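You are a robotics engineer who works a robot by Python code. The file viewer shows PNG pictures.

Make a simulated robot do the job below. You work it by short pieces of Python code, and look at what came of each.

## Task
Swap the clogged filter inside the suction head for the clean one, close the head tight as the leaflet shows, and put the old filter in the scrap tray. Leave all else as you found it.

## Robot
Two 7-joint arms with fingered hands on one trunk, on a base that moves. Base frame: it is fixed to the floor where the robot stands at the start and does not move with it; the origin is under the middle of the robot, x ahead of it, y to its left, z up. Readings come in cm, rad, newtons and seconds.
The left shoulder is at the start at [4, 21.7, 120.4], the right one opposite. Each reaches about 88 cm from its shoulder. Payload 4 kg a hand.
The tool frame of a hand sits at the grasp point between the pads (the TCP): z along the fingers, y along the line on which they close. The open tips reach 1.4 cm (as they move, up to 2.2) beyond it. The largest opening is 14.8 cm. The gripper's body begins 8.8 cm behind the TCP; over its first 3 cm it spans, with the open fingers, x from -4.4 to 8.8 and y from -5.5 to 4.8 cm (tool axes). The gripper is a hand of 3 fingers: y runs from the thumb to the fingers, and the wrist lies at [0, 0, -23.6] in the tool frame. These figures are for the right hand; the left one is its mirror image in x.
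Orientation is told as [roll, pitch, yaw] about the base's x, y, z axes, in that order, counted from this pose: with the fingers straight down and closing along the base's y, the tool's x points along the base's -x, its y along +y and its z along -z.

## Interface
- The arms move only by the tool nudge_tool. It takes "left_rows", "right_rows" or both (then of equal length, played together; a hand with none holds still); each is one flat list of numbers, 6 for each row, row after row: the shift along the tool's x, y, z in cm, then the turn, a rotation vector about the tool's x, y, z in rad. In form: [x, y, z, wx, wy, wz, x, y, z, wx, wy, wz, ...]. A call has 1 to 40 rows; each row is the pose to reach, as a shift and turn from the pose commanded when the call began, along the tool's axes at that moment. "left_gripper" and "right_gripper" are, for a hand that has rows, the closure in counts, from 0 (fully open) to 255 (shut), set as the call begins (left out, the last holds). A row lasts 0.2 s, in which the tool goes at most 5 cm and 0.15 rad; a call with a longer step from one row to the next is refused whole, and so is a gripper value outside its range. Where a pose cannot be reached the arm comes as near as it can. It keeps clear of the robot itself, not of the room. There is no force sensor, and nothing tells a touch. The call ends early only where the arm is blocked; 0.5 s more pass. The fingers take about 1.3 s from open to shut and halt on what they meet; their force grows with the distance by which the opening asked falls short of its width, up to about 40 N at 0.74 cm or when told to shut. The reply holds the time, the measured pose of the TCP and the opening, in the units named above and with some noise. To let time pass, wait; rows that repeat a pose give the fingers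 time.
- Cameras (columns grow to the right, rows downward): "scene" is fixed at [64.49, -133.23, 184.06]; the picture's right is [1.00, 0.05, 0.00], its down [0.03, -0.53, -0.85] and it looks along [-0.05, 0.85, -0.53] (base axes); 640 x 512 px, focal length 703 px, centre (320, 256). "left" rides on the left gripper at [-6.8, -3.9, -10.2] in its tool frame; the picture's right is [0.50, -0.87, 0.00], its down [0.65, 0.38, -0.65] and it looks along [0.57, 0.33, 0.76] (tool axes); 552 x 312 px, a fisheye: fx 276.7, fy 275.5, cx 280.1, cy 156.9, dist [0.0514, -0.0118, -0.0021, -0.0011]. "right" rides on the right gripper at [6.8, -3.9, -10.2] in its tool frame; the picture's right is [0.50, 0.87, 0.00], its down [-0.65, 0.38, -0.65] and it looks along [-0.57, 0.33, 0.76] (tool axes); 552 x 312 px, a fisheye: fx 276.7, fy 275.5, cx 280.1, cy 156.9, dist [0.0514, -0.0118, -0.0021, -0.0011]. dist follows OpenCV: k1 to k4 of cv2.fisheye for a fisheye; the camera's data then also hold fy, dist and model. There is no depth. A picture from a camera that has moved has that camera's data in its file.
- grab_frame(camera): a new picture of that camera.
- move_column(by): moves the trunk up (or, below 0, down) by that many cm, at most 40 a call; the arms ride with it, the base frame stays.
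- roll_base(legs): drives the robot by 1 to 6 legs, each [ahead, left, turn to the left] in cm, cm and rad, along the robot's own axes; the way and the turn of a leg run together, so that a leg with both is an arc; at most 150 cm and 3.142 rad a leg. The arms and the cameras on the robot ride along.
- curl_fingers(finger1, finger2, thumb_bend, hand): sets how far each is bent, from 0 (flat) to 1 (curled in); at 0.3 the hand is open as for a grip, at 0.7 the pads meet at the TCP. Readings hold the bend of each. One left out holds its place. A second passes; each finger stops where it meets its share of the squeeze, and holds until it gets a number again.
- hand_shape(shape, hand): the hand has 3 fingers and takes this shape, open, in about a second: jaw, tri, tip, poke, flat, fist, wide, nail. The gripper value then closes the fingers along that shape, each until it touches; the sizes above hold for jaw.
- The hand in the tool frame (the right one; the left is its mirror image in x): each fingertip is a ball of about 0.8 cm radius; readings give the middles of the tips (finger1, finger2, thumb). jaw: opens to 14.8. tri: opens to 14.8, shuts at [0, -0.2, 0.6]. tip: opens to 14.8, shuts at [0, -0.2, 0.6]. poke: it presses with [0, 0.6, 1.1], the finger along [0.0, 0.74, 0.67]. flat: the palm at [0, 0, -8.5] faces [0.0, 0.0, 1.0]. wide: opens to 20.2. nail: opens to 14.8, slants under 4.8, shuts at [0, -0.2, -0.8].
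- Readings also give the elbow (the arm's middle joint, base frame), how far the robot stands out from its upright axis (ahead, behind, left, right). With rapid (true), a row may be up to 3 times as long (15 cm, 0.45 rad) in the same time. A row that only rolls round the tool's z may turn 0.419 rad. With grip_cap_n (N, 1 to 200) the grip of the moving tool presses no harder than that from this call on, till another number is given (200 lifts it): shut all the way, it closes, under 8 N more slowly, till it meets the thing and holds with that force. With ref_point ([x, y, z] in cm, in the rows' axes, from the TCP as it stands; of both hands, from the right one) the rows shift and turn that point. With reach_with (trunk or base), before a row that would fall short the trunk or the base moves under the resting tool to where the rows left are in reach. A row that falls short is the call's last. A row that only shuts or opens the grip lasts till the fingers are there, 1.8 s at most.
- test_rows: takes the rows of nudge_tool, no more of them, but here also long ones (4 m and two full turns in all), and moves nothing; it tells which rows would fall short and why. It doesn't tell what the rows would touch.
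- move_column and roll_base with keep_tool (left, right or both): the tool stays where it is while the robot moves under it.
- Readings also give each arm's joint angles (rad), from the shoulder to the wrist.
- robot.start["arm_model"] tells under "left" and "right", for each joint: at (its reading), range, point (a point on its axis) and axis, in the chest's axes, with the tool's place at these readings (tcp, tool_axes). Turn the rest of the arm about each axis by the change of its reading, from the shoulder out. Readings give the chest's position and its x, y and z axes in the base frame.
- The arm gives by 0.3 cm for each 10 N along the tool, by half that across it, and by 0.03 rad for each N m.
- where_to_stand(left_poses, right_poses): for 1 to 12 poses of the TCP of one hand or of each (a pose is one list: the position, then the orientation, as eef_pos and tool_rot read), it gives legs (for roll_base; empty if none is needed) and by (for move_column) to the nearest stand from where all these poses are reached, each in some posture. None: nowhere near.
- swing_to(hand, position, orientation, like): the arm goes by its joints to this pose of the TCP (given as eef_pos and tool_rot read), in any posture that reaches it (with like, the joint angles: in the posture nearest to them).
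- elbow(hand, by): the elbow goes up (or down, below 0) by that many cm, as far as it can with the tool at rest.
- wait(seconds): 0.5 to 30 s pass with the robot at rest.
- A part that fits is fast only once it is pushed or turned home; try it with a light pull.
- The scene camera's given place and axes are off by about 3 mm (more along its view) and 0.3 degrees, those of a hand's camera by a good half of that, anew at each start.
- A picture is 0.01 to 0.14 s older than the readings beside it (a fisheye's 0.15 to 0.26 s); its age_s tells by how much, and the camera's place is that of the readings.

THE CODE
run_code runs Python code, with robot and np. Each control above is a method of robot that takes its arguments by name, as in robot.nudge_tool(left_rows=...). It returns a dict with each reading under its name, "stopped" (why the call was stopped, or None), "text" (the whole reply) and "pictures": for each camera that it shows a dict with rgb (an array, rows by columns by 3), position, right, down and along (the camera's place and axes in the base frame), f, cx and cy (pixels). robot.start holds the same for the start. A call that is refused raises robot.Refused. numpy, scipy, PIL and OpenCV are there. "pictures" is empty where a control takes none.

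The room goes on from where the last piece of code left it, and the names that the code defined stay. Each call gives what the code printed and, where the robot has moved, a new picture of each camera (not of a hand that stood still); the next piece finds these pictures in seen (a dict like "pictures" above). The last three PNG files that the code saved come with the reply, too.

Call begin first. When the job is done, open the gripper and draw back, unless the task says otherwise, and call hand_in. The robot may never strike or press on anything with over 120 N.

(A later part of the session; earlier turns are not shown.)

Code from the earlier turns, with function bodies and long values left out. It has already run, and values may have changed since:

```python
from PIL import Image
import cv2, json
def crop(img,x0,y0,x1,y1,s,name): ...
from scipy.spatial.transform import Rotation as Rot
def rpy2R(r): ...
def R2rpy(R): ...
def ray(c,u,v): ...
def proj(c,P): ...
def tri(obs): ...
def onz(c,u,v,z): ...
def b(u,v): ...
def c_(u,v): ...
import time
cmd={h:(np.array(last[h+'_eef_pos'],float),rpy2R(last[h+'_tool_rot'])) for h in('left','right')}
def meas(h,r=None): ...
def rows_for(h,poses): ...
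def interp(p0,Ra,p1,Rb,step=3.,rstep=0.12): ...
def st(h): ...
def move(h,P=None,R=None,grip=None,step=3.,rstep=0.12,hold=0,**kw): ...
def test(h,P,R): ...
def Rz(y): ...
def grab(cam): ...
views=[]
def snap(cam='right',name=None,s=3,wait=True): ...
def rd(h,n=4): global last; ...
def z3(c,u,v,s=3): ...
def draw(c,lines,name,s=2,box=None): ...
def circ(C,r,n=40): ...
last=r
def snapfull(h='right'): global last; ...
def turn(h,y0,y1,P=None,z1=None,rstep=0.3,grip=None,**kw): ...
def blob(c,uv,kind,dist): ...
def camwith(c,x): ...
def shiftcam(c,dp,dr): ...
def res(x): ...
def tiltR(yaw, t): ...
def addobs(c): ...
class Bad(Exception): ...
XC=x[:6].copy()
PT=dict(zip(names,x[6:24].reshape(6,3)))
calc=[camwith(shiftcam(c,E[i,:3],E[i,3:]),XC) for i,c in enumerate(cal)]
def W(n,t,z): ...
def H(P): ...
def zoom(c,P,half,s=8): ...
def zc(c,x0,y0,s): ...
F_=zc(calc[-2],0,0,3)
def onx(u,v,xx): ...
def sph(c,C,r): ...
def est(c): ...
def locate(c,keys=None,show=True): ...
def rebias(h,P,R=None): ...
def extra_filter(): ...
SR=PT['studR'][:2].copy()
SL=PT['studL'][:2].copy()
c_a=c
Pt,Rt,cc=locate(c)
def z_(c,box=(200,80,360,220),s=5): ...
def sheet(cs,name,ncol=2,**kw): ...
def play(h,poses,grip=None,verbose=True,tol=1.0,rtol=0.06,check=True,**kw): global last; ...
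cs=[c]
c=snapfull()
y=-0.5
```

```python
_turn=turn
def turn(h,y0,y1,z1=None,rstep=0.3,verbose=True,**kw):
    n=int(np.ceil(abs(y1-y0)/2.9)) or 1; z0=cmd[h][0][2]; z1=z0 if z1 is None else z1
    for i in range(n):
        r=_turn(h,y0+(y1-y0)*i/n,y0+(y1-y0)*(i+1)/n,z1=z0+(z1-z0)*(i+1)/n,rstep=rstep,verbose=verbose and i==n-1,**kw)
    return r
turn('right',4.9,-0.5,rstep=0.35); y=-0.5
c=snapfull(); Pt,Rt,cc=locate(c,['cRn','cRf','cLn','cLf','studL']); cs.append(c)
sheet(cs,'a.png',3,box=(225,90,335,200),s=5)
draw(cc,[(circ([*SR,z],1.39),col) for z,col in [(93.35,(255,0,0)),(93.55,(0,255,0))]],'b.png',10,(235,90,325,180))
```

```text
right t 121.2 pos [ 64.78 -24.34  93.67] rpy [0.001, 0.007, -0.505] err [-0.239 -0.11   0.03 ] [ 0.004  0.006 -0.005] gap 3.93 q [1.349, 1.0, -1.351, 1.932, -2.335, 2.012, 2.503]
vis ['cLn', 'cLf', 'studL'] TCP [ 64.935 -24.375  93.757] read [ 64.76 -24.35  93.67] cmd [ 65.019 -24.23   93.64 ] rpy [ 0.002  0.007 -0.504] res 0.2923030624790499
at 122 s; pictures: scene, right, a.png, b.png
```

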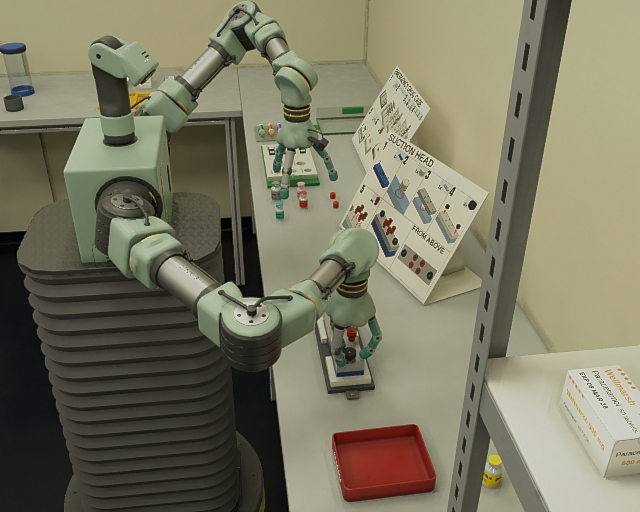

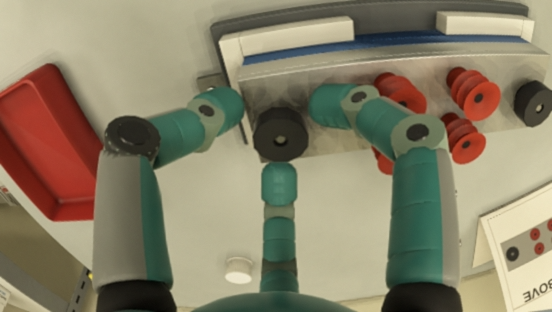

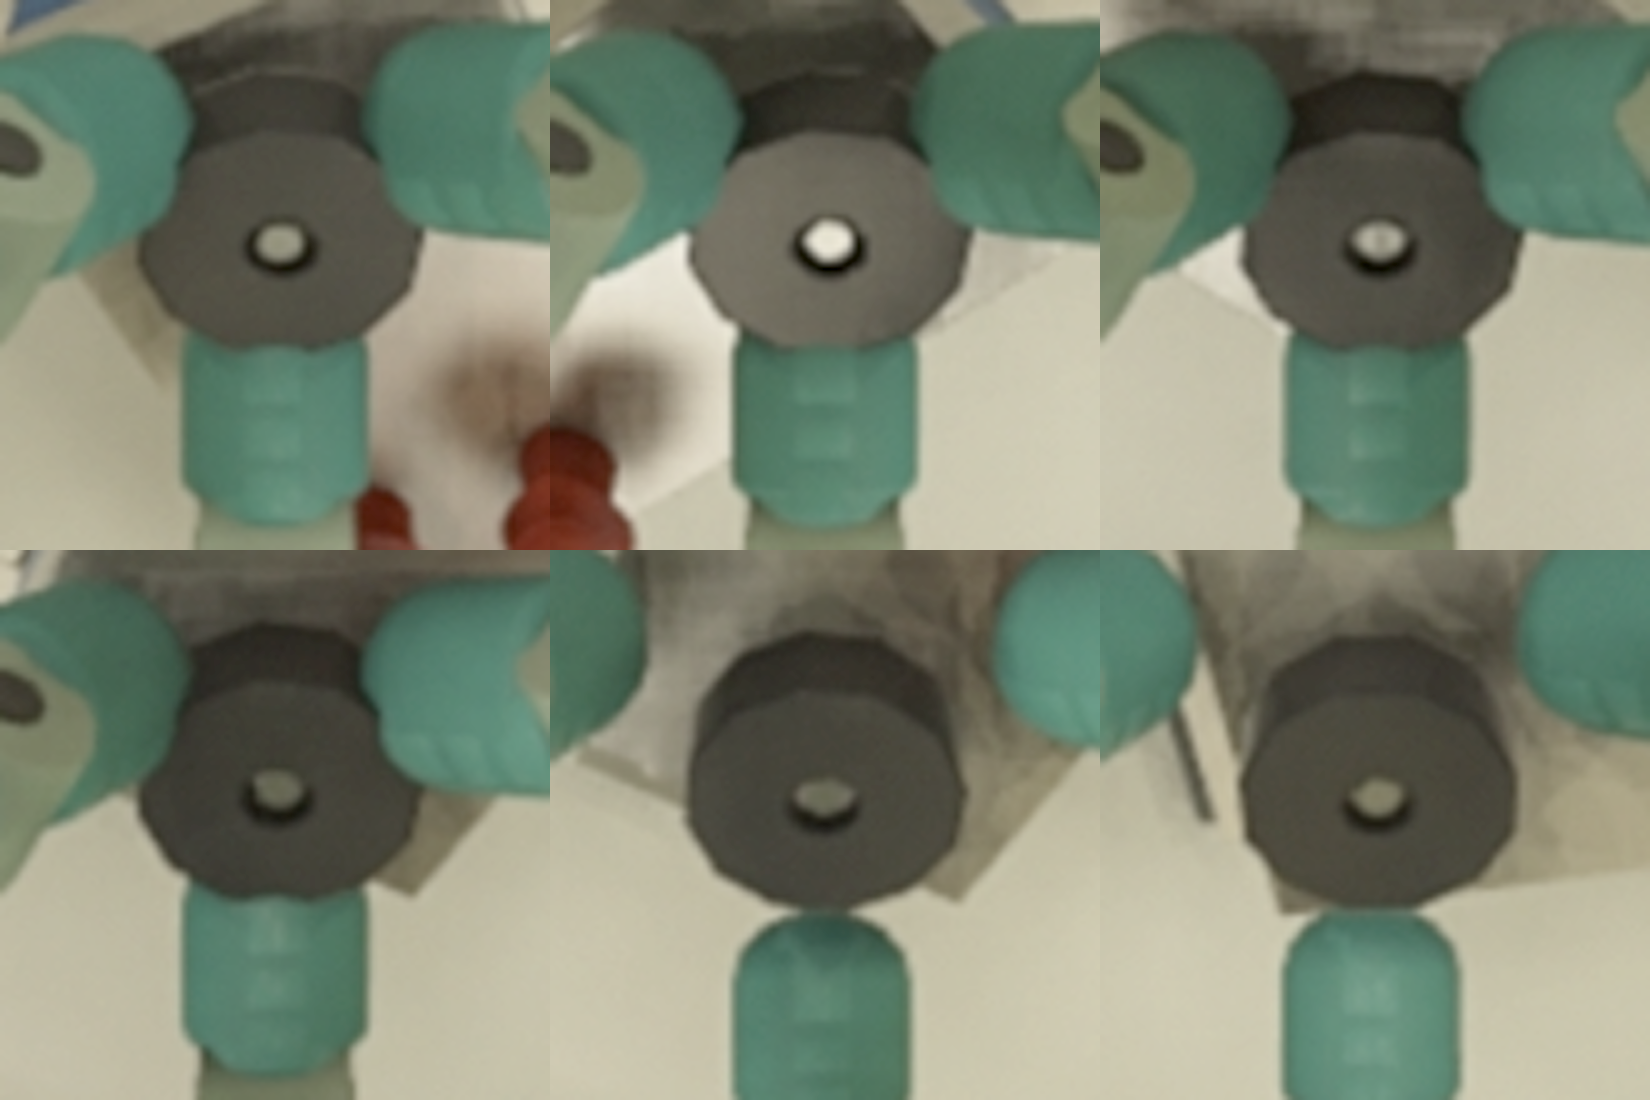

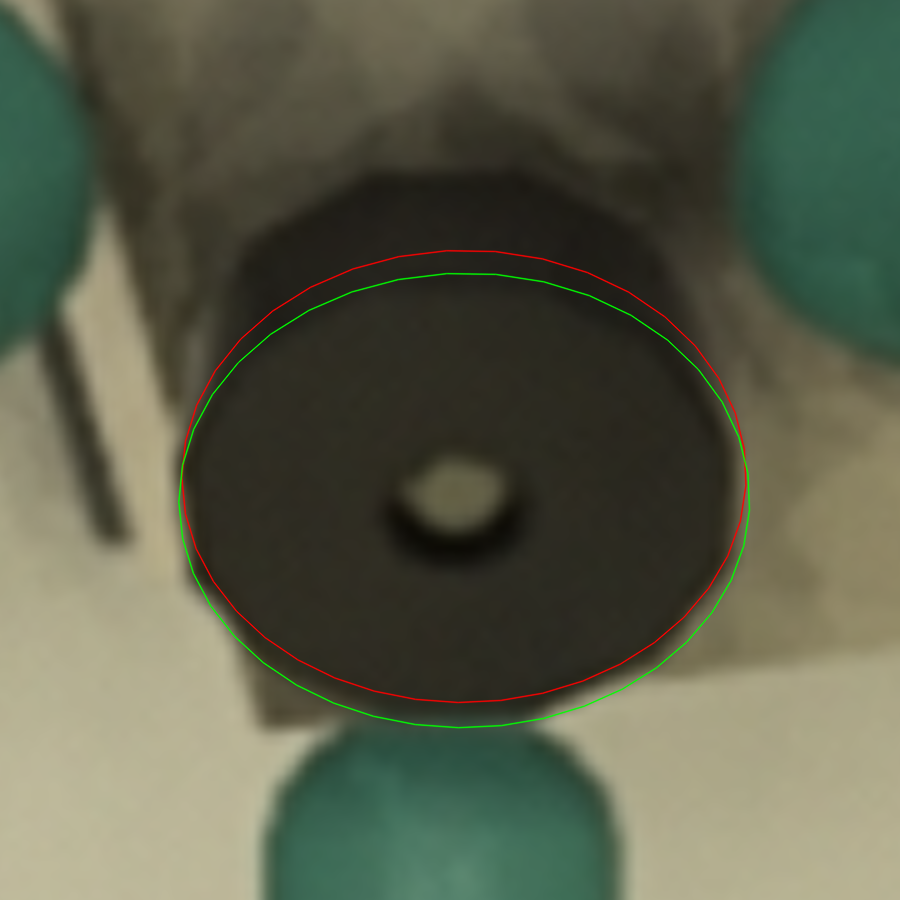

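```python
from scipy.ndimage import map_coordinates
from scipy.optimize import minimize
def nutscore(cc,S,z,ph,img,mask,R=1.385,h=1.0):
    a=ph+np.arange(13)*np.pi/6; V=np.c_[S[0]+R*np.cos(a),S[1]+R*np.sin(a)]
    tt=np.linspace(0.08,0.92,6)[None,:,None]; Q=(V[:-1,None]*(1-tt)+V[1:,None]*tt).reshape(-1,2)
    nn=np.repeat(np.c_[np.cos(a[:-1]+np.pi/12),np.sin(a[:-1]+np.pi/12)],6,0)
    front=((cc['position'][:2]-Q)*nn).sum(1)>0
    Z=np.where(front,z-h,z); d=0.045
    o=proj(cc,np.c_[Q+nn*d,Z]); i=proj(cc,np.c_[Q-nn*d,Z])
    f=lambda u,im:map_coordinates(im,[u[:,1],u[:,0]],order=1,mode='nearest')
    w=(1-f(o,mask))*(1-f(i,mask))
    return (w*np.clip(f(o,img)-f(i,img),-1,1.0)).sum()/max(w.sum(),1)
def nutfit(cc,S,z0,rng=0.45):
    rgb=cc['rgb'].astype(float); img=np.log(cv2.GaussianBlur(rgb.mean(2),(0,0),0.5)+5)
    mask=cv2.dilate(((rgb[...,1]>rgb[...,0]*1.35)&(rgb[...,1]>35)).astype(np.uint8),np.ones((3,3),np.uint8)).astype(float)
    best=max((nutscore(cc,S,z,ph,img,mask),z,ph) for z in np.arange(z0-rng,z0+rng,0.05) for ph in np.arange(0,np.pi/6,np.pi/36))
    v=cc['along'][:2]/np.linalg.norm(cc['along'][:2]); side=np.array([-v[1],v[0]])
    r=minimize(lambda x:-nutscore(cc,S+side*x[2],x[0],x[1],img,mask),[best[1],best[2],0],method='Nelder-Mead',options=dict(initial_simplex=np.array([best[1],best[2],0])+np.r_[np.zeros((1,3)),np.eye(3)*0.04],xatol=1e-3,fatol=1e-5))
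    return round(r.x[0],3),round(r.x[1]%(np.pi/6),3),round(r.x[2],3),round(-r.fun,2)
print('tight R',[nutfit(calc[i],SR,93.35) for i in range(7)])
print('tight L',[nutfit(calc[i],SL,93.35) for i in (7,8,12)])
print('c_a',nutfit(locate(c_a,show=False)[2],SR,93.35),nutfit(locate(c_a,['cRn','cRf','cLn','cLf','studL'],show=False)[2],SR,93.35))
print('now',nutfit(cc,SR,93.5))
CUPS=['cRn','cRf','cLn','cLf']
def stroke(S,znut,y0,y1,dz,cap=15,keys=CUPS):
    move('right',[*S,znut+0.15],verbose=False)
    move('right',grip=255,hold=2,grip_cap_n=cap,verbose=False); g0=last['right_finger_gap']
    turn('right',y0,y1,z1=znut+0.15+dz,rstep=0.25)
    move('right',grip=186,hold=2,verbose=False)
    turn('right',y1,y0,rstep=0.35,verbose=False)
    c=snapfull(); Pt,Rt,cc=locate(c,keys); f=nutfit(cc,S,znut+dz); print('gap',g0,'nut',f); return c,f
zn=93.5; cs=[]
for i in range(2):
    c,f=stroke(SR,zn,-0.5,4.9,0.1,keys=CUPS+['studL']); cs.append(c); zn=f[0]
sheet(cs,'a.png',2,box=(225,90,335,200),s=6)
```

```text
tight R [(np.float64(93.42), np.float64(0.182), np.float64(0.001), np.float64(0.42)), (np.float64(93.422), np.float64(0.2), np.float64(-0.007), np.float64(0.4)), (np.float64(93.424), np.float64(0.211), np.float64(0.0), np.float64(0.42)), (np.float64(93.398), np.float64(0.192), np.float64(0.005), np.float64(0.49)), (np.float64(93.393), np.float64(0.177), np.float64(0.0), np.float64(0.56)), (np.float64(93.386), np.float64(0.169), np.float64(-0.002), np.float64(0.45)), (np.float64(93.425), np.float64(0.215), np.float64(-0.0), np.float64(0.43))]
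tight L [(np.float64(93.392), np.float64(0.236), np.float64(-0.012), np.float64(0.47)), (np.float64(93.446), np.float64(0.197), np.float64(-0.005), np.float64(0.45)), (np.float64(93.421), np.float64(0.15), np.float64(-0.003), np.float64(0.43))]
c_a (np.float64(93.426), np.float64(0.184), np.float64(0.014), np.float64(0.5)) (np.float64(93.41), np.float64(0.183), np.float64(0.022), np.float64(0.5))
now (np.float64(93.537), np.float64(0.28), np.float64(-0.032), np.float64(0.47))
right t 129.5 pos [ 64.96 -24.04  93.75] rpy [-0.002, 0.002, -1.389] err [-0.059  0.19   0.   ] [ 0.002  0.002 -0.006] gap 2.0 q [1.861, 0.963, -2.047, 1.939, -1.951, 1.534, -2.665]
vis ['cLn', 'cLf', 'studL'] TCP [ 65.024 -24.413  93.851] read [ 64.93 -24.3   93.89] cmd [ 65.019 -24.23   93.75 ] rpy [ 0.002  0.001 -0.498] res 0.16927899769279975
gap 2.02 nut (np.float64(93.59), np.float64(0.364), np.float64(0.002), np.float64(0.5))
right t 143.7 pos [ 64.93 -24.19  93.83] rpy [-0.001, 0.003, -1.387] err [-0.089  0.04  -0.01 ] [ 0.003  0.002 -0.004] gap 2.26 q [1.864, 0.96, -2.07, 1.936, -1.943, 1.508, -2.662]
vis ['cLn', 'cLf', 'studL'] TCP [ 64.983 -24.372  93.931] read [ 64.88 -24.39  93.96] cmd [ 65.019 -24.23   93.84 ] rpy [ 0.002  0.002 -0.497] res 0.24207347390297684
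gap 2.21 nut (np.float64(93.66), np.float64(0.132), np.float64(0.006), np.float64(0.5))
at 150 s; pictures: scene, a.png
```

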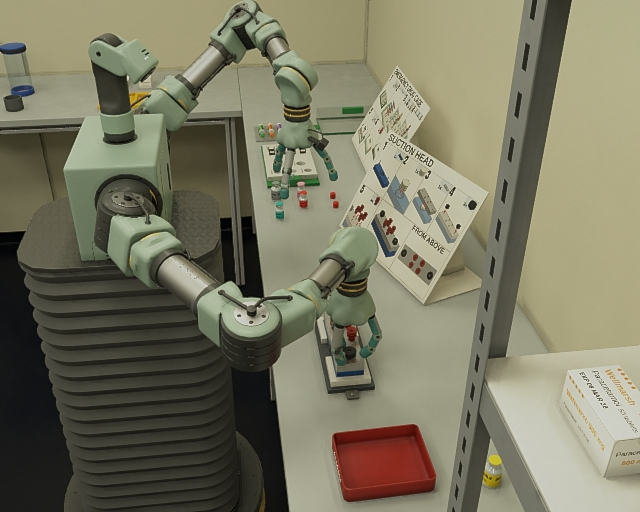

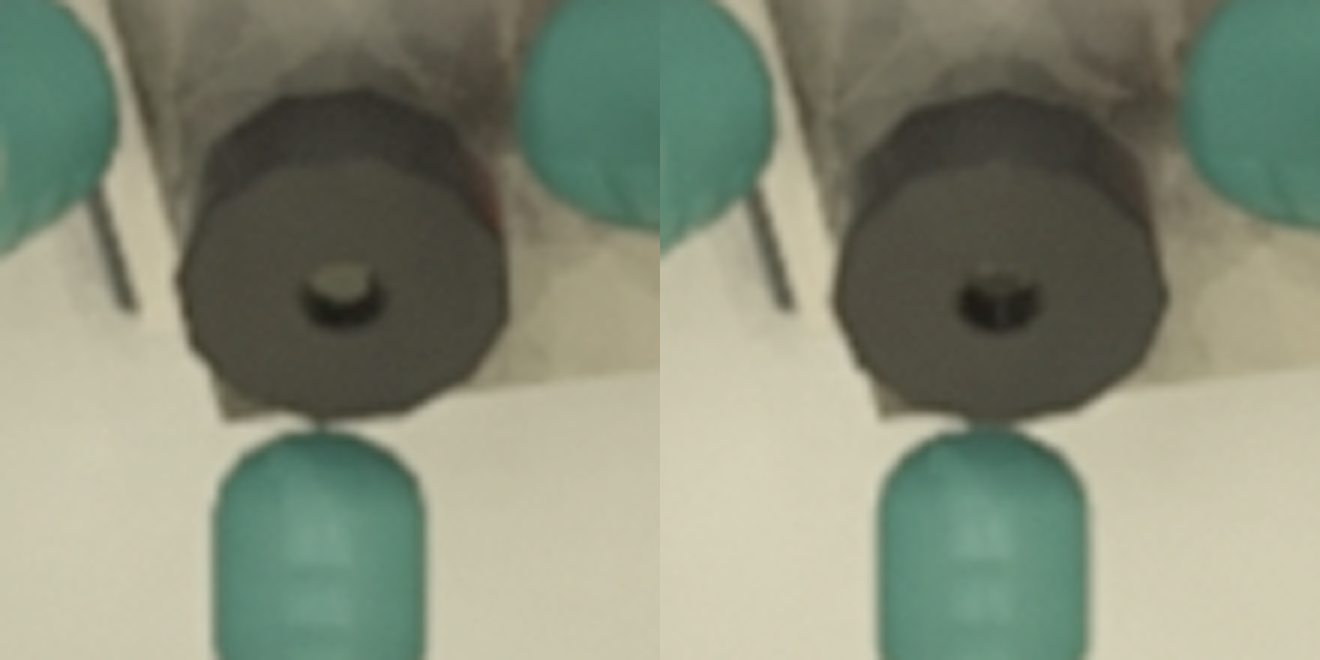

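```python
_nf=nutfit
def nutfit(*a,**k): return tuple(float(v) for v in _nf(*a,**k))
cs=[]; t0=time.time()
for i in range(4):
    c,f=stroke(SR,zn,-0.5,4.9,0.086,keys=CUPS+['studL']); cs.append(c); d=f[0]-zn; zn=f[0]
    if d<0.02: break
print(time.time()-t0)
sheet(cs,'a.png',2,box=(225,90,335,200),s=6)
```

```text
right t 157.3 pos [ 64.88 -24.14  93.89] rpy [-0.004, -0.001, -1.385] err [-0.139  0.09  -0.006] [-0.002  0.004 -0.002] gap 2.33 q [1.85, 0.958, -2.053, 1.934, -1.955, 1.525, -2.663]
vis ['cLn', 'cLf', 'studL'] TCP [ 65.103 -24.34   93.992] read [ 64.99 -24.37  93.99] cmd [ 65.019 -24.23   93.896] rpy [-0.002  0.008 -0.499] res 0.270906325871195
gap 2.3 nut (93.701, 0.12, -0.011, 0.54)
right t 171.0 pos [ 65.   -24.33  93.88] rpy [-0.001, 0.001, -1.383] err [-0.019 -0.1   -0.057] [0.001 0.001 0.   ] gap 2.47 q [1.848, 0.963, -2.047, 1.934, -1.955, 1.525, -2.667]
vis ['cLn', 'cLf', 'studL'] TCP [ 64.961 -24.308  94.042] read [ 64.95 -24.31  93.94] cmd [ 65.019 -24.23   93.937] rpy [-0.     0.008 -0.497] res 0.27916497405013274
gap 2.36 nut (93.771, 0.279, -0.051, 0.56)
right t 185.0 pos [ 64.89 -24.2   94.04] rpy [-0.005, 0.001, -1.385] err [-0.129  0.03   0.033] [ 0.     0.005 -0.002] gap 2.15 q [1.845, 0.962, -2.039, 1.932, -1.957, 1.539, -2.674]
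vis ['cLn', 'cLf', 'studL'] TCP [ 64.984 -24.27   94.087] read [ 64.86 -24.3   94.18] cmd [ 65.019 -24.23   94.007] rpy [ 0.003  0.003 -0.497] res 0.15000874943771692
gap 2.14 nut (93.808, 0.451, -0.014, 0.53)
right t 198.8 pos [ 65.02 -24.18  94.13] rpy [-0.006, -0.003, -1.386] err [0.001 0.05  0.086] [-0.004  0.005 -0.003] gap 2.07 q [1.859, 0.963, -2.039, 1.936, -1.957, 1.552, -2.676]
vis ['cLn', 'cLf', 'studL'] TCP [ 64.978 -24.354  94.045] read [ 64.94 -24.17  93.97] cmd [ 65.019 -24.23   94.044] rpy [-0.001  0.005 -0.496] res 0.2268147362361077
gap 2.13 nut (93.797, 0.13, 0.016, 0.55)
86.37938928604126
at 205 s; pictures: scene, a.png
```

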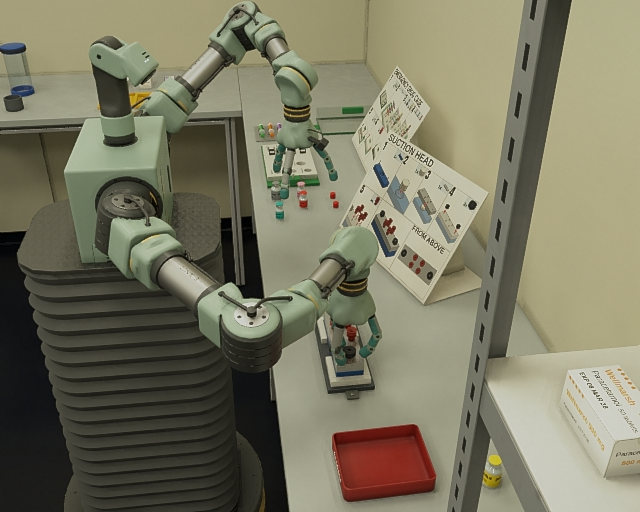

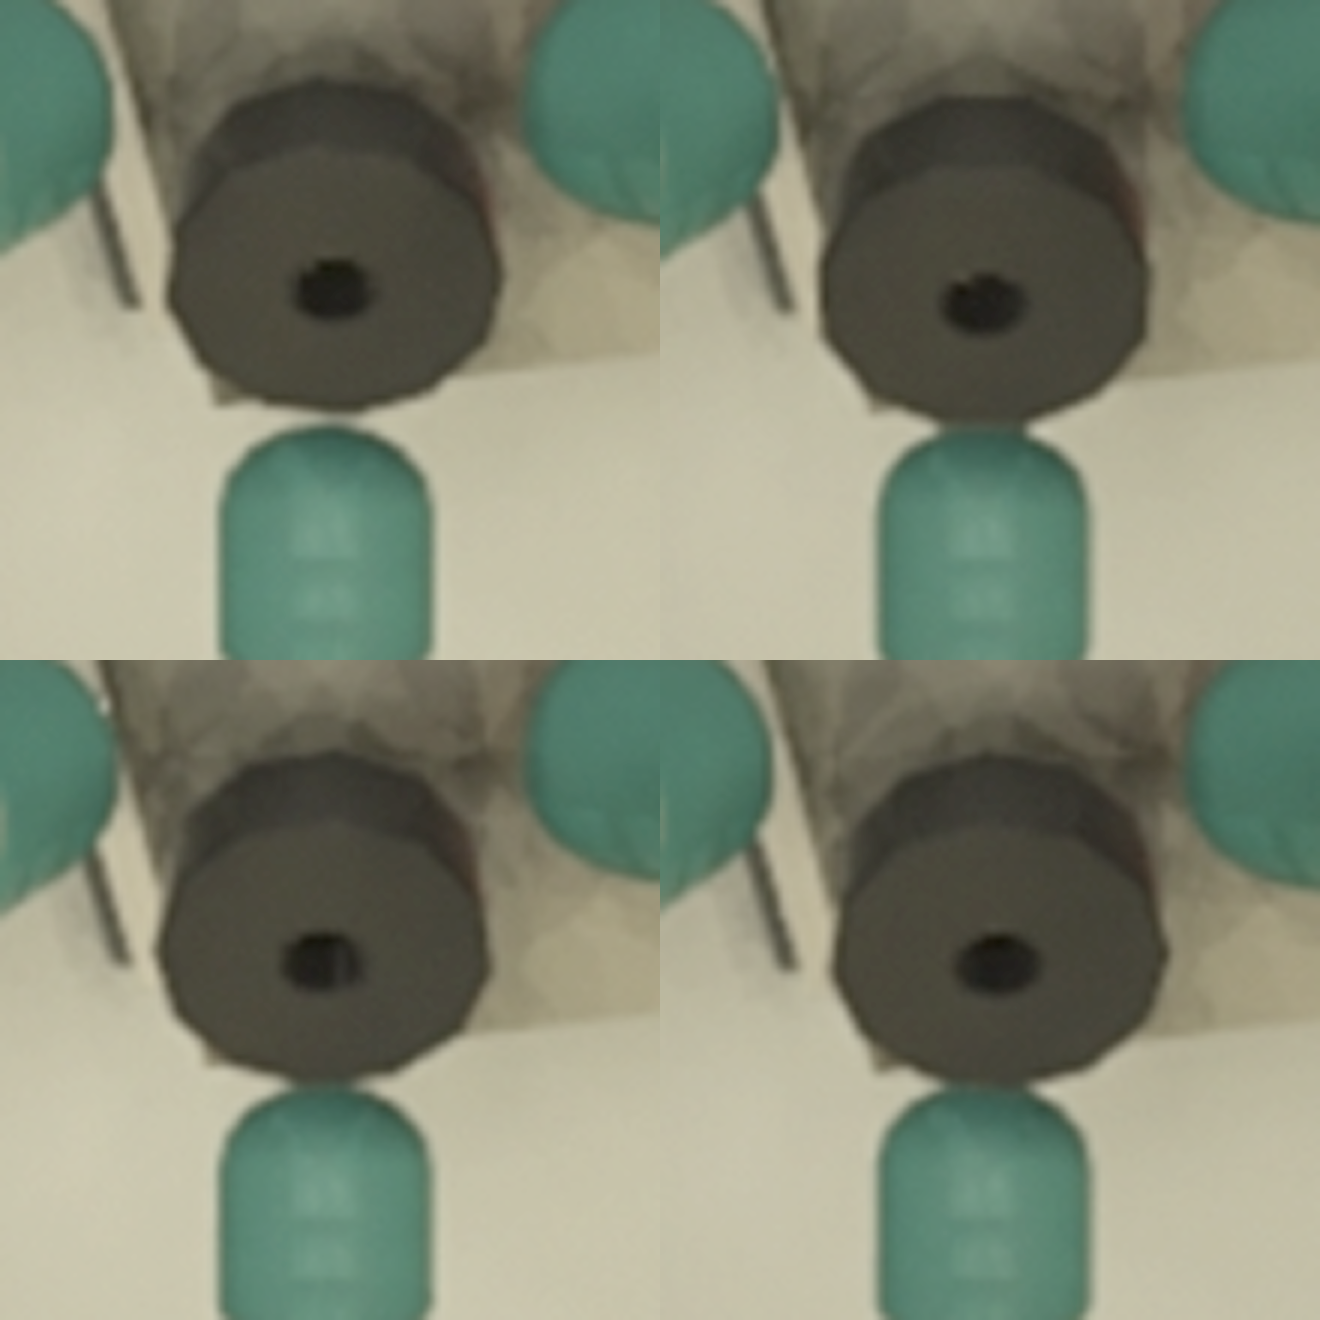

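```python
move('right',[*SR,93.95]); move('right',grip=255,hold=3,grip_cap_n=8)
cs=[snapfull()]; locate(cs[-1],CUPS+['studL'])
for z in (94.25,94.7):
    move('right',[*SR,z],step=0.15); c=snapfull(); Pt,Rt,cc=locate(c,CUPS+['studL']); f=nutfit(cc,SR,z-0.2); print(f); cs.append(c)
    if f[0]<z-0.35: break
sheet(cs,'a.png',3,box=(225,70,335,200),s=5)
```

```text
right t 205.4 pos [ 64.92 -24.19  93.99] rpy [-0.002, 0.003, -0.499] err [-0.099  0.04   0.04 ] [-0.     0.004  0.001] gap 3.85 q [1.337, 0.998, -1.319, 1.936, -2.356, 2.047, 2.478]
right t 207.2 pos [ 65.01 -24.27  93.92] rpy [-0.003, 0.004, -0.499] err [-0.009 -0.04  -0.03 ] [-0.001  0.005  0.001] gap 2.35 q [1.335, 0.997, -1.321, 1.936, -2.36, 2.046, 2.482]
vis ['cRn', 'cLn', 'cLf', 'studL'] TCP [ 65.031 -24.318  93.999] read [ 65.01 -24.28  93.93] cmd [ 65.019 -24.23   93.95 ] rpy [-0.002  0.002 -0.496] res 0.21860102696511774
right t 208.4 pos [ 64.97 -24.21  94.32] rpy [-0.003, 0.004, -0.499] err [-0.049  0.02   0.07 ] [-0.001  0.005  0.001] gap 2.3 q [1.342, 0.997, -1.321, 1.934, -2.358, 2.053, 2.478]
vis ['cRn', 'cLn', 'cLf', 'studL'] TCP [ 65.081 -24.283  94.28 ] read [ 64.97 -24.22  94.32] cmd [ 65.019 -24.23   94.25 ] rpy [-0.002  0.003 -0.495] res 0.30530659125673765
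(94.209, 0.123, 0.047, 0.59)
right t 210.0 pos [ 64.99 -24.05  94.62] rpy [-0.003, 0.003, -0.496] err [-0.029  0.18  -0.08 ] [-0.001  0.004  0.004] gap 2.3 q [1.354, 0.997, -1.319, 1.937, -2.354, 2.063, 2.475]
vis ['cRn', 'cLn', 'cLf', 'studL'] TCP [ 65.05  -24.252  94.749] read [ 64.98 -24.05  94.63] cmd [ 65.019 -24.23   94.7  ] rpy [-0.002  0.003 -0.495] res 0.21123647144264623
(94.636, 0.075, 0.077, 0.59)
at 210 s; pictures: scene, right, a.png
```

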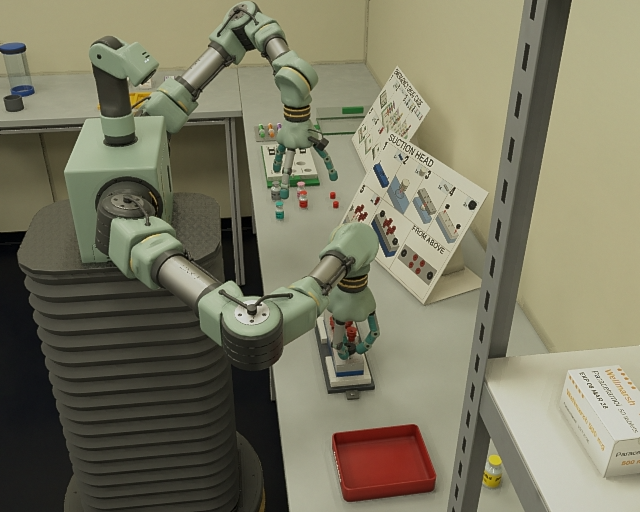

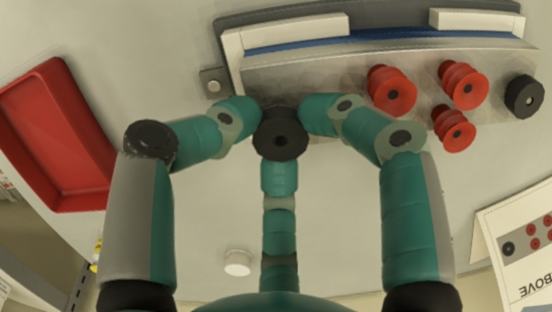

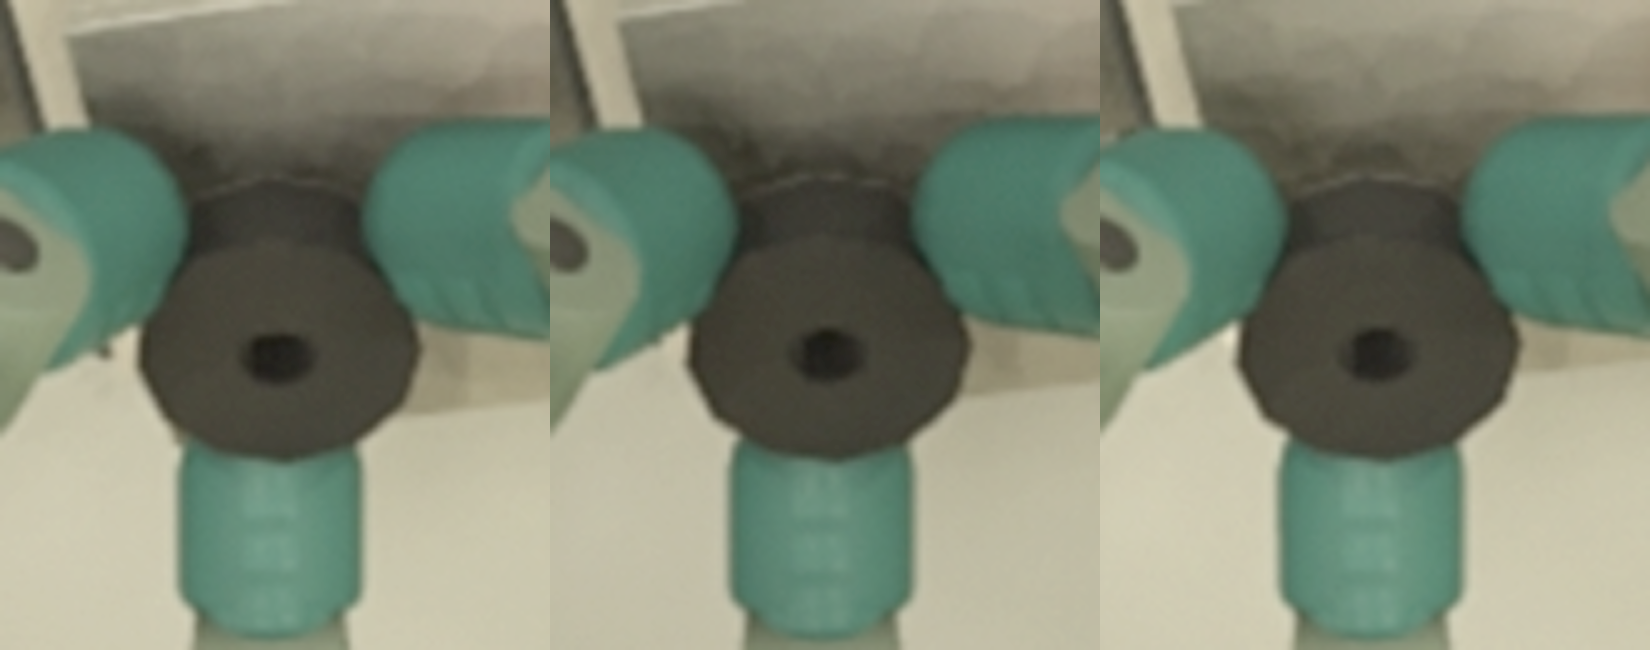

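```python
move('right',[*SR,96.2],step=0.3); move('right',[*SR,98],step=1)
move('right',W(2,-14,98)); c=snapfull(); Pt,Rt,cc=locate(c,CUPS+['studL','studR']); cs=[c]; ccs=[cc]
move('right',W(0,-20,93)); c=snapfull(); Pt,Rt,cc=locate(c,CUPS+['studL','studR']); cs.append(c); ccs.append(cc)
Image.fromarray(cs[0]['rgb']).resize((1656,936),Image.BICUBIC).save('a.png')
Image.fromarray(cs[1]['rgb']).resize((1656,936),Image.BICUBIC).save('b.png')
```

```text
right t 211.9 pos [ 65.01 -24.23  96.2 ] rpy [-0.002, 0.004, -0.5] err [-0.009 -0.     0.   ] [0.    0.004 0.   ] gap 2.31 q [1.389, 0.997, -1.319, 1.939, -2.344, 2.098, 2.459]
right t 212.6 pos [ 64.96 -24.15  98.06] rpy [-0.002, 0.003, -0.5] err [-0.059  0.08   0.06 ] [-0.     0.004  0.   ] gap 2.31 q [1.433, 0.995, -1.318, 1.936, -2.334, 2.14, 2.44]
right t 213.8 pos [ 68.04 -29.87  97.99] rpy [-0.002, 0.004, -0.5] err [-0.109  0.077 -0.01 ] [0.    0.004 0.   ] gap 2.31 q [1.452, 1.066, -1.346, 1.778, -2.321, 2.103, 2.236]
vis ['cRn', 'cRf', 'cLn', 'cLf'] TCP [ 68.187 -29.915  98.026] read [ 68.02 -29.85  98.03] cmd [ 68.149 -29.947  98.   ] rpy [-0.001  0.004 -0.497] res 0.22141268231476374
right t 215.3 pos [ 67.33 -36.37  93.01] rpy [0.0, 0.004, -0.496] err [ 0.018 -0.154  0.01 ] [0.002 0.004 0.004] gap 2.36 q [1.314, 1.194, -1.33, 1.747, -2.292, 1.936, 2.164]
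vis [] TCP [ 67.241 -36.277  92.942] read [ 67.32 -36.35  93.03] cmd [ 67.312 -36.216  93.   ] rpy [-0.002  0.003 -0.499] res None
at 216 s; pictures: scene, right, a.png, b.png
```

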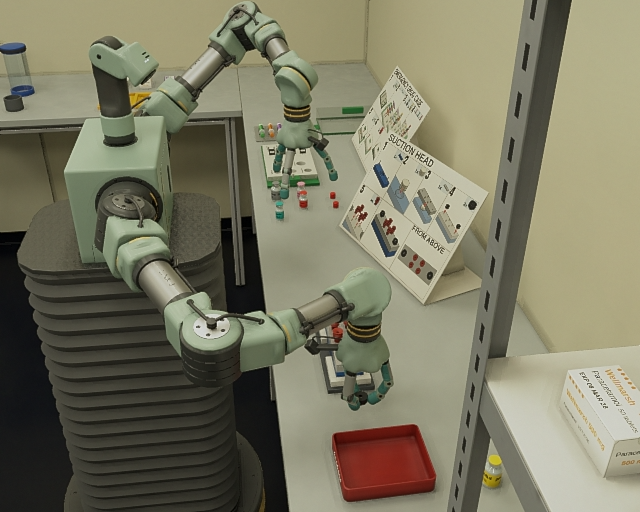

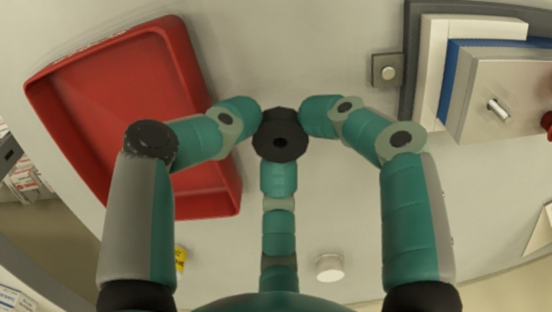

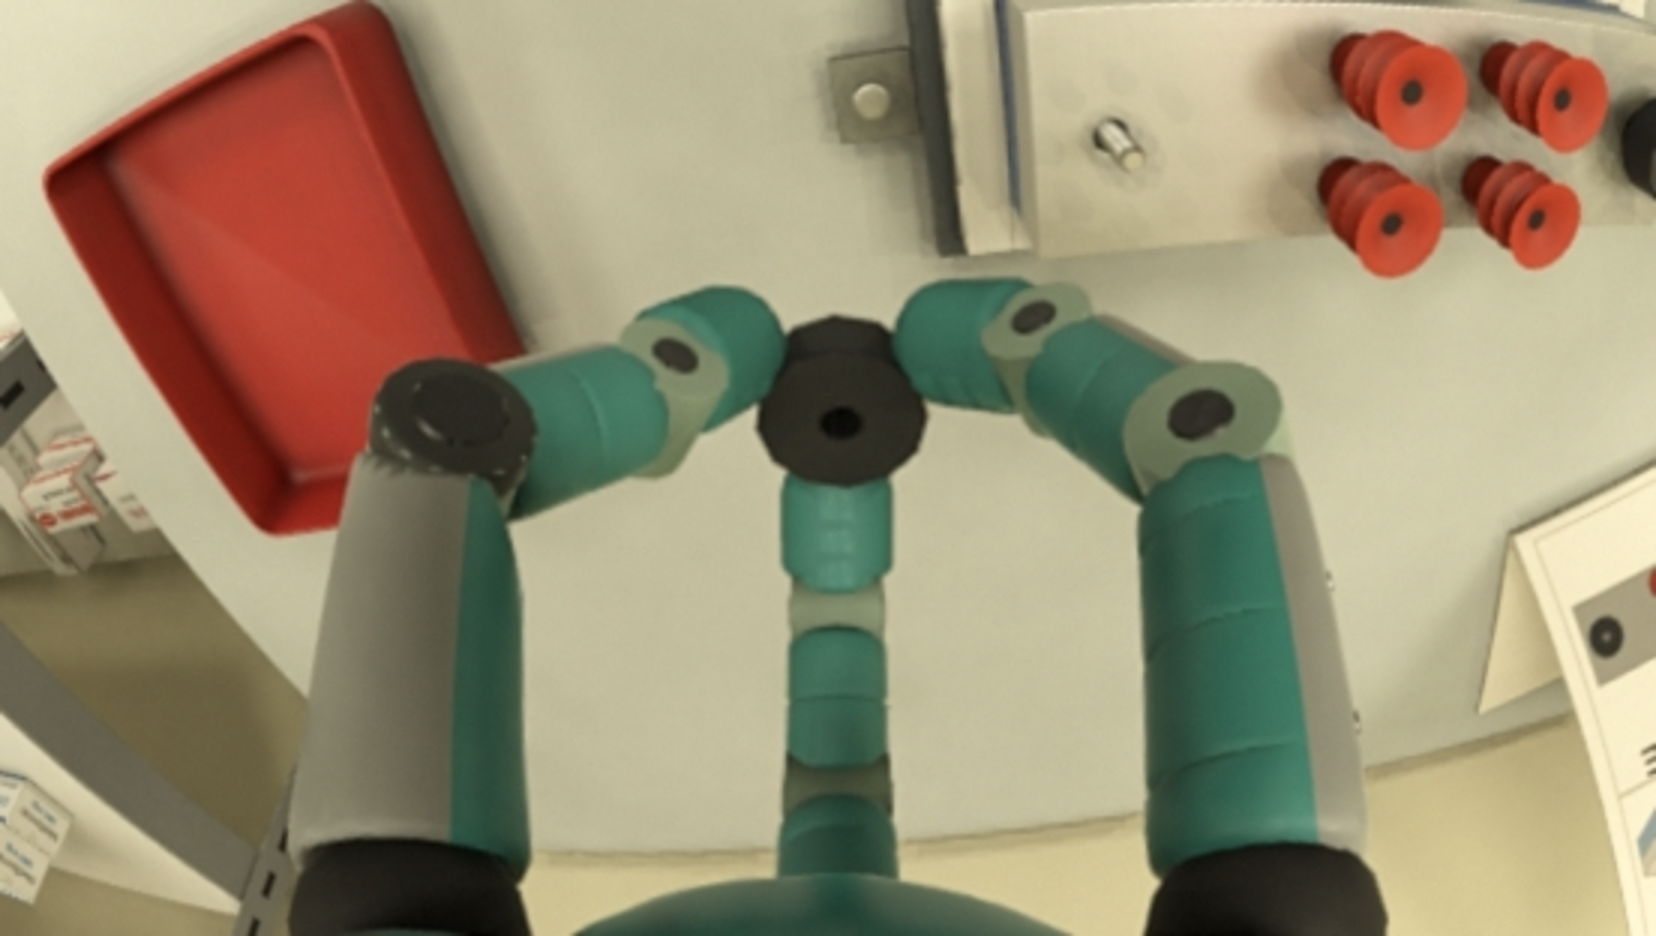

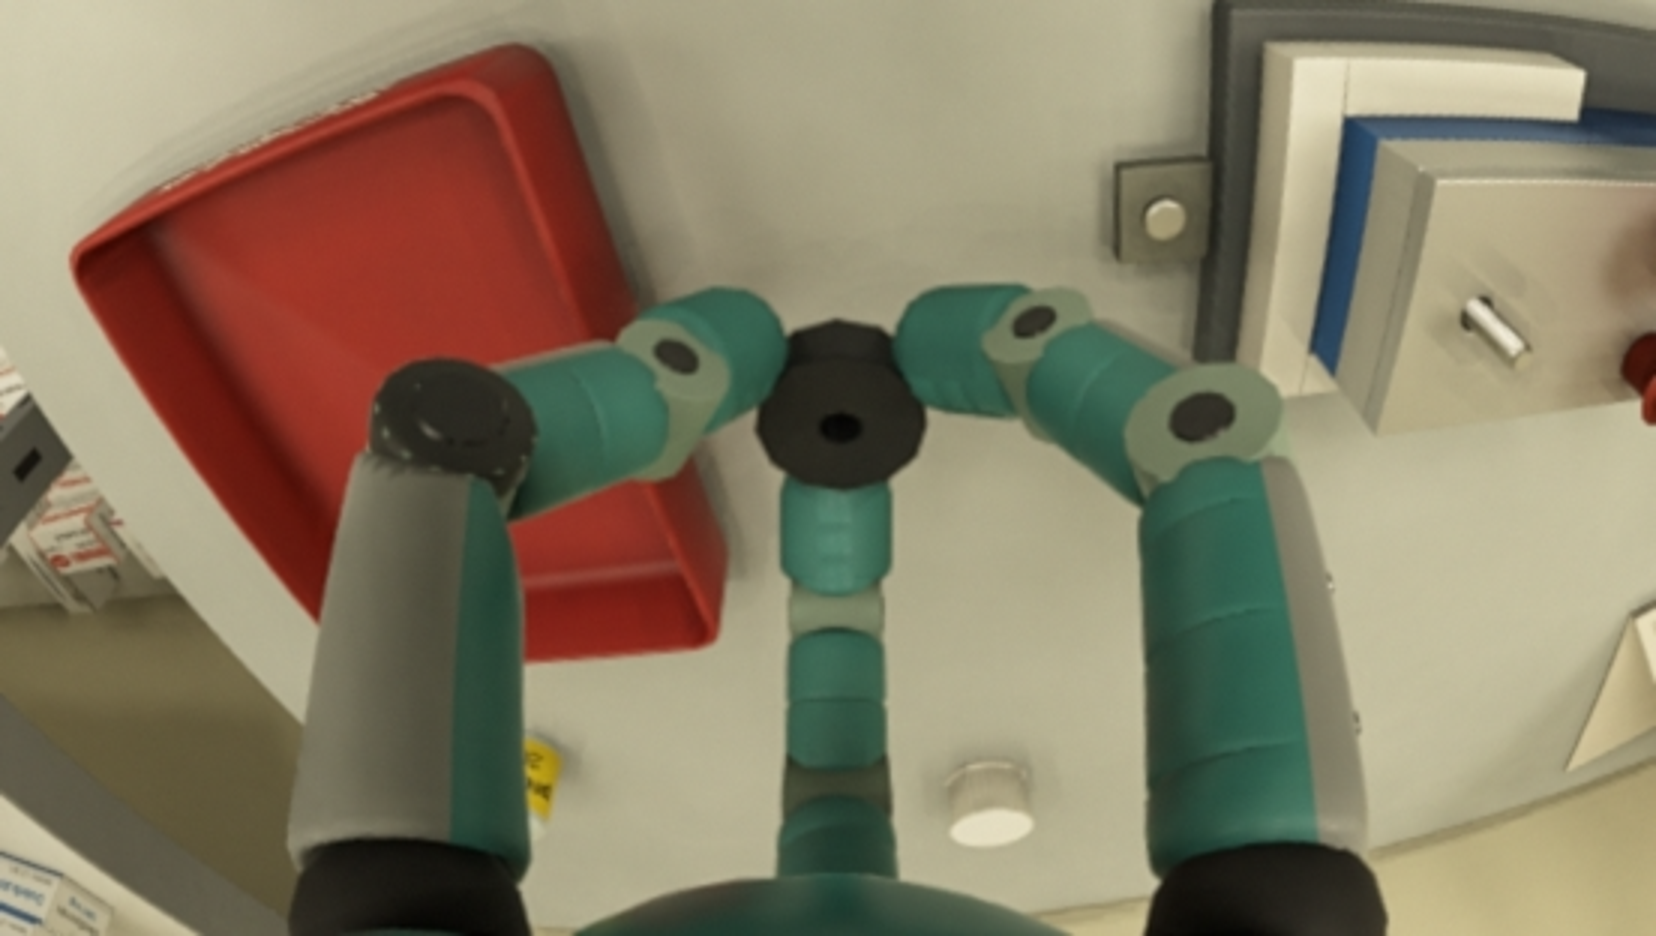

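```python
a_,b_=ccs
for n,o in [('rim near',[z3(a_,330,30),z3(b_,480,88)]),('rim near2',[z3(a_,46,180),z3(b_,72,258)]),('tray bottom',[z3(a_,372,2),z3(b_,535,48)]),('tab top',[z3(a_,831,58),z3(b_,1118,166)]),('tab top2',[z3(a_,840,143),z3(b_,1122,263)]),('screw',[z3(a_,871,100),z3(b_,1165,219)])]:
    P,e=tri(o); print(n,H(P),e)
print('rim far',H(onz(*z3(b_,715,643),89.3)),H(onz(*z3(a_,268,533),89.3)))
for z in (85.9,86.1,86.3): print('tab bottom',H(onz(*z3(b_,1113,160),z)),H(onz(*z3(b_,1116,258),z)))
print('filter',[H(tri([F_(517,458),z3(b_,991,828),z3(camwith(views[0],XC),422,521)])[0])])
```

```text
rim near [ -5.6   -26.241  87.649] [0.03, 0.03]
rim near2 [ -5.451 -39.926  87.652] [0.0, 0.0]
tray bottom [ -5.91  -25.279  86.667] [0.07, 0.07]
tab top [ -1.199 -13.61   86.189] [0.03, 0.03]
tab top2 [  0.961 -13.704  86.823] [0.08, 0.08]
screw [ -0.096 -12.729  86.891] [0.06, 0.06]
rim far [  9.6   -25.108  89.3  ] [  9.893 -37.428  89.3  ]
tab bottom [ -1.27 -13.63  85.9 ] [  1.228 -13.548  85.9  ]
tab bottom [ -1.347 -13.687  86.1  ] [  1.122 -13.606  86.1  ]
tab bottom [ -1.423 -13.744  86.3  ] [  1.017 -13.664  86.3  ]
filter [array([ 25.503, -17.694,  88.208])]
at 216 s; pictures: none, as the robot has not moved
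```

```python
PR=W(9,-16.5,0)[:2]
move('right',[*PR,92]); move('right',[*PR,88.6],step=1)
def nut_in_hand(c):
    # centre of the nut's bore in the picture
    im=c['rgb'].astype(float).mean(2); f=cv2.GaussianBlur(im,(0,0),3)-cv2.GaussianBlur(im,(0,0),7)
    sub=f[130:155,268:293]; j,i=np.unravel_index(sub.argmin(),sub.shape); U,V=268+i,130+j
    du=0.5*(f[V,U-1]-f[V,U+1])/(f[V,U-1]-2*f[V,U]+f[V,U+1]); dv=0.5*(f[V-1,U]-f[V+1,U])/(f[V-1,U]-2*f[V,U]+f[V+1,U])
    return np.array([U+du,V+dv])
cs=[]
for z in (88.3,88.1,87.9,87.7):
    move('right',[*PR,z],verbose=False); c=snapfull(); cs.append(c); print(z,est(c),nut_in_hand(c),c['F'][:,2])
sheet(cs,'a.png',2,box=(225,70,335,200),s=5)
```

```text
right t 217.0 pos [ 75.44 -31.18  91.81] rpy [-0.003, 0.006, -0.498] err [-0.054 -0.093 -0.19 ] [0.    0.007 0.002] gap 2.44 q [1.363, 0.925, -1.361, 1.401, -2.334, 1.944, 2.08]
right t 218.3 pos [ 75.59 -31.23  88.74] rpy [-0.002, 0.003, -0.499] err [ 0.096 -0.143  0.14 ] [-0.     0.004  0.001] gap 2.45 q [1.293, 0.915, -1.346, 1.381, -2.334, 1.871, 2.105]
88.3 (array([ 75.5 , -31.22,  88.35]), array([ 75.59 , -31.263,  88.412])) [241.848 161.41 ] [0.6  0.49 0.53]
88.1 (array([ 75.51, -31.25,  87.92]), array([ 75.49 , -31.183,  88.172])) [332.318 162.107] [0.63 0.49 0.53]
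87.9 (array([ 75.48, -31.19,  87.99]), array([ 75.43 , -31.203,  87.892])) [368.844 162.561] [0.63 0.49 0.53]
87.7 (array([ 75.44, -31.12,  87.72]), array([ 75.54 , -31.133,  87.812])) [329.44  162.089] [0.63 0.49 0.53]
at 222 s; pictures: scene, right, a.png
```

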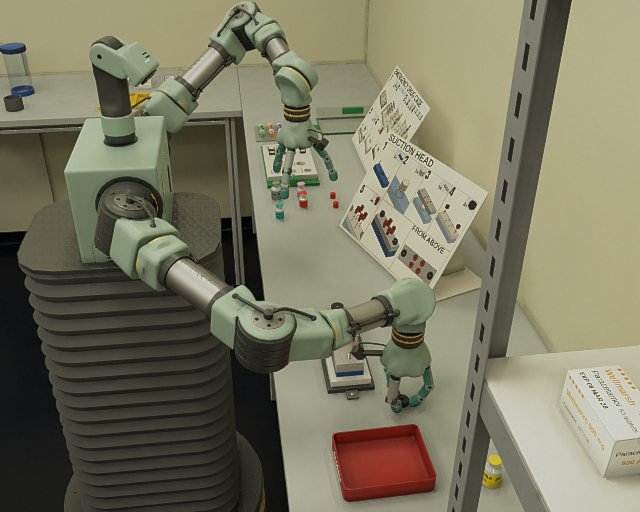

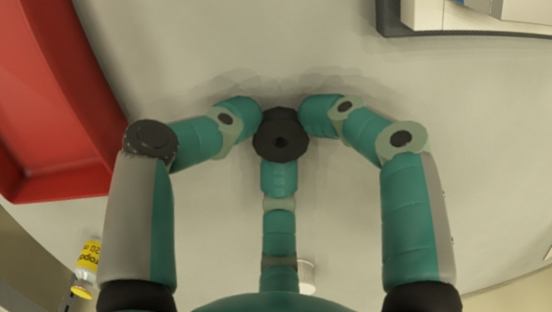

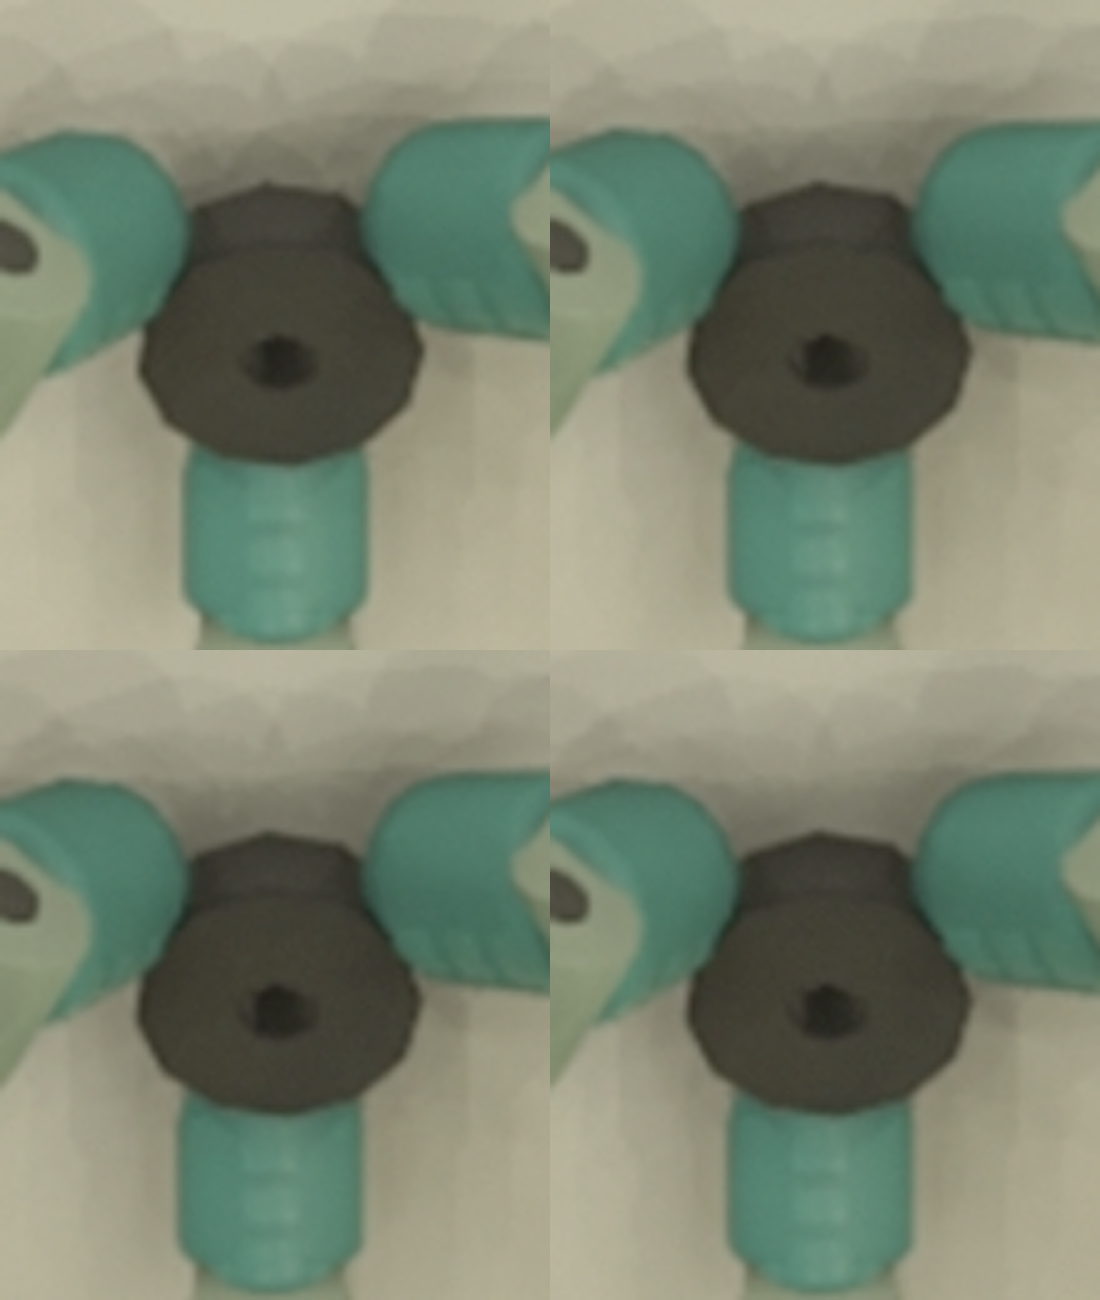

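```python
def shift(c1,c2,box):
    f=lambda c:cv2.GaussianBlur(np.log(c['rgb'].astype(np.float32).mean(2)+5),(0,0),0.8)[box[1]:box[3],box[0]:box[2]]
    M=np.eye(2,3,dtype=np.float32)
    try: cc_,M=cv2.findTransformECC(f(c1),f(c2),M,cv2.MOTION_TRANSLATION,(3,100,1e-6),None,1)
    except Exception as e: return None
    return np.round(M[:,2],2)
NB=(250,105,312,168)
for i in range(1,4): print(shift(cs[i-1],cs[i],(360,0,440,50)),shift(cs[i-1],cs[i],(0,165,90,215)),shift(cs[i-1],cs[i],NB))
for z in (87.55,87.4):
    move('right',[*PR,z],verbose=False); c=snapfull(); cs.append(c); print(z,est(c),c['F'][:,2],shift(cs[-2],c,(360,0,440,50)),shift(cs[-2],c,(0,165,90,215)),shift(cs[-2],c,NB))
```

```text
[1.53 2.86] [-1.26  3.11] [-0.37  0.  ]
[0.13 0.25] [-0.96  0.93] [-0.02 -0.01]
[1.42 2.24] [-1.16  2.66] [-0.01 -0.05]
87.55 (array([ 75.55, -31.16,  87.71]), array([ 75.518, -31.133,  87.615])) [0.63 0.49 0.53] [0.32 2.04] [-0.29  1.77] [0.06 0.34]
87.4 (array([ 75.56, -31.18,  87.69]), array([ 75.51 , -31.143,  87.582])) [0.63 0.49 0.53] [0.54 0.03] [-0.19  0.28] [0.23 0.24]
at 224 s; pictures: scene
```

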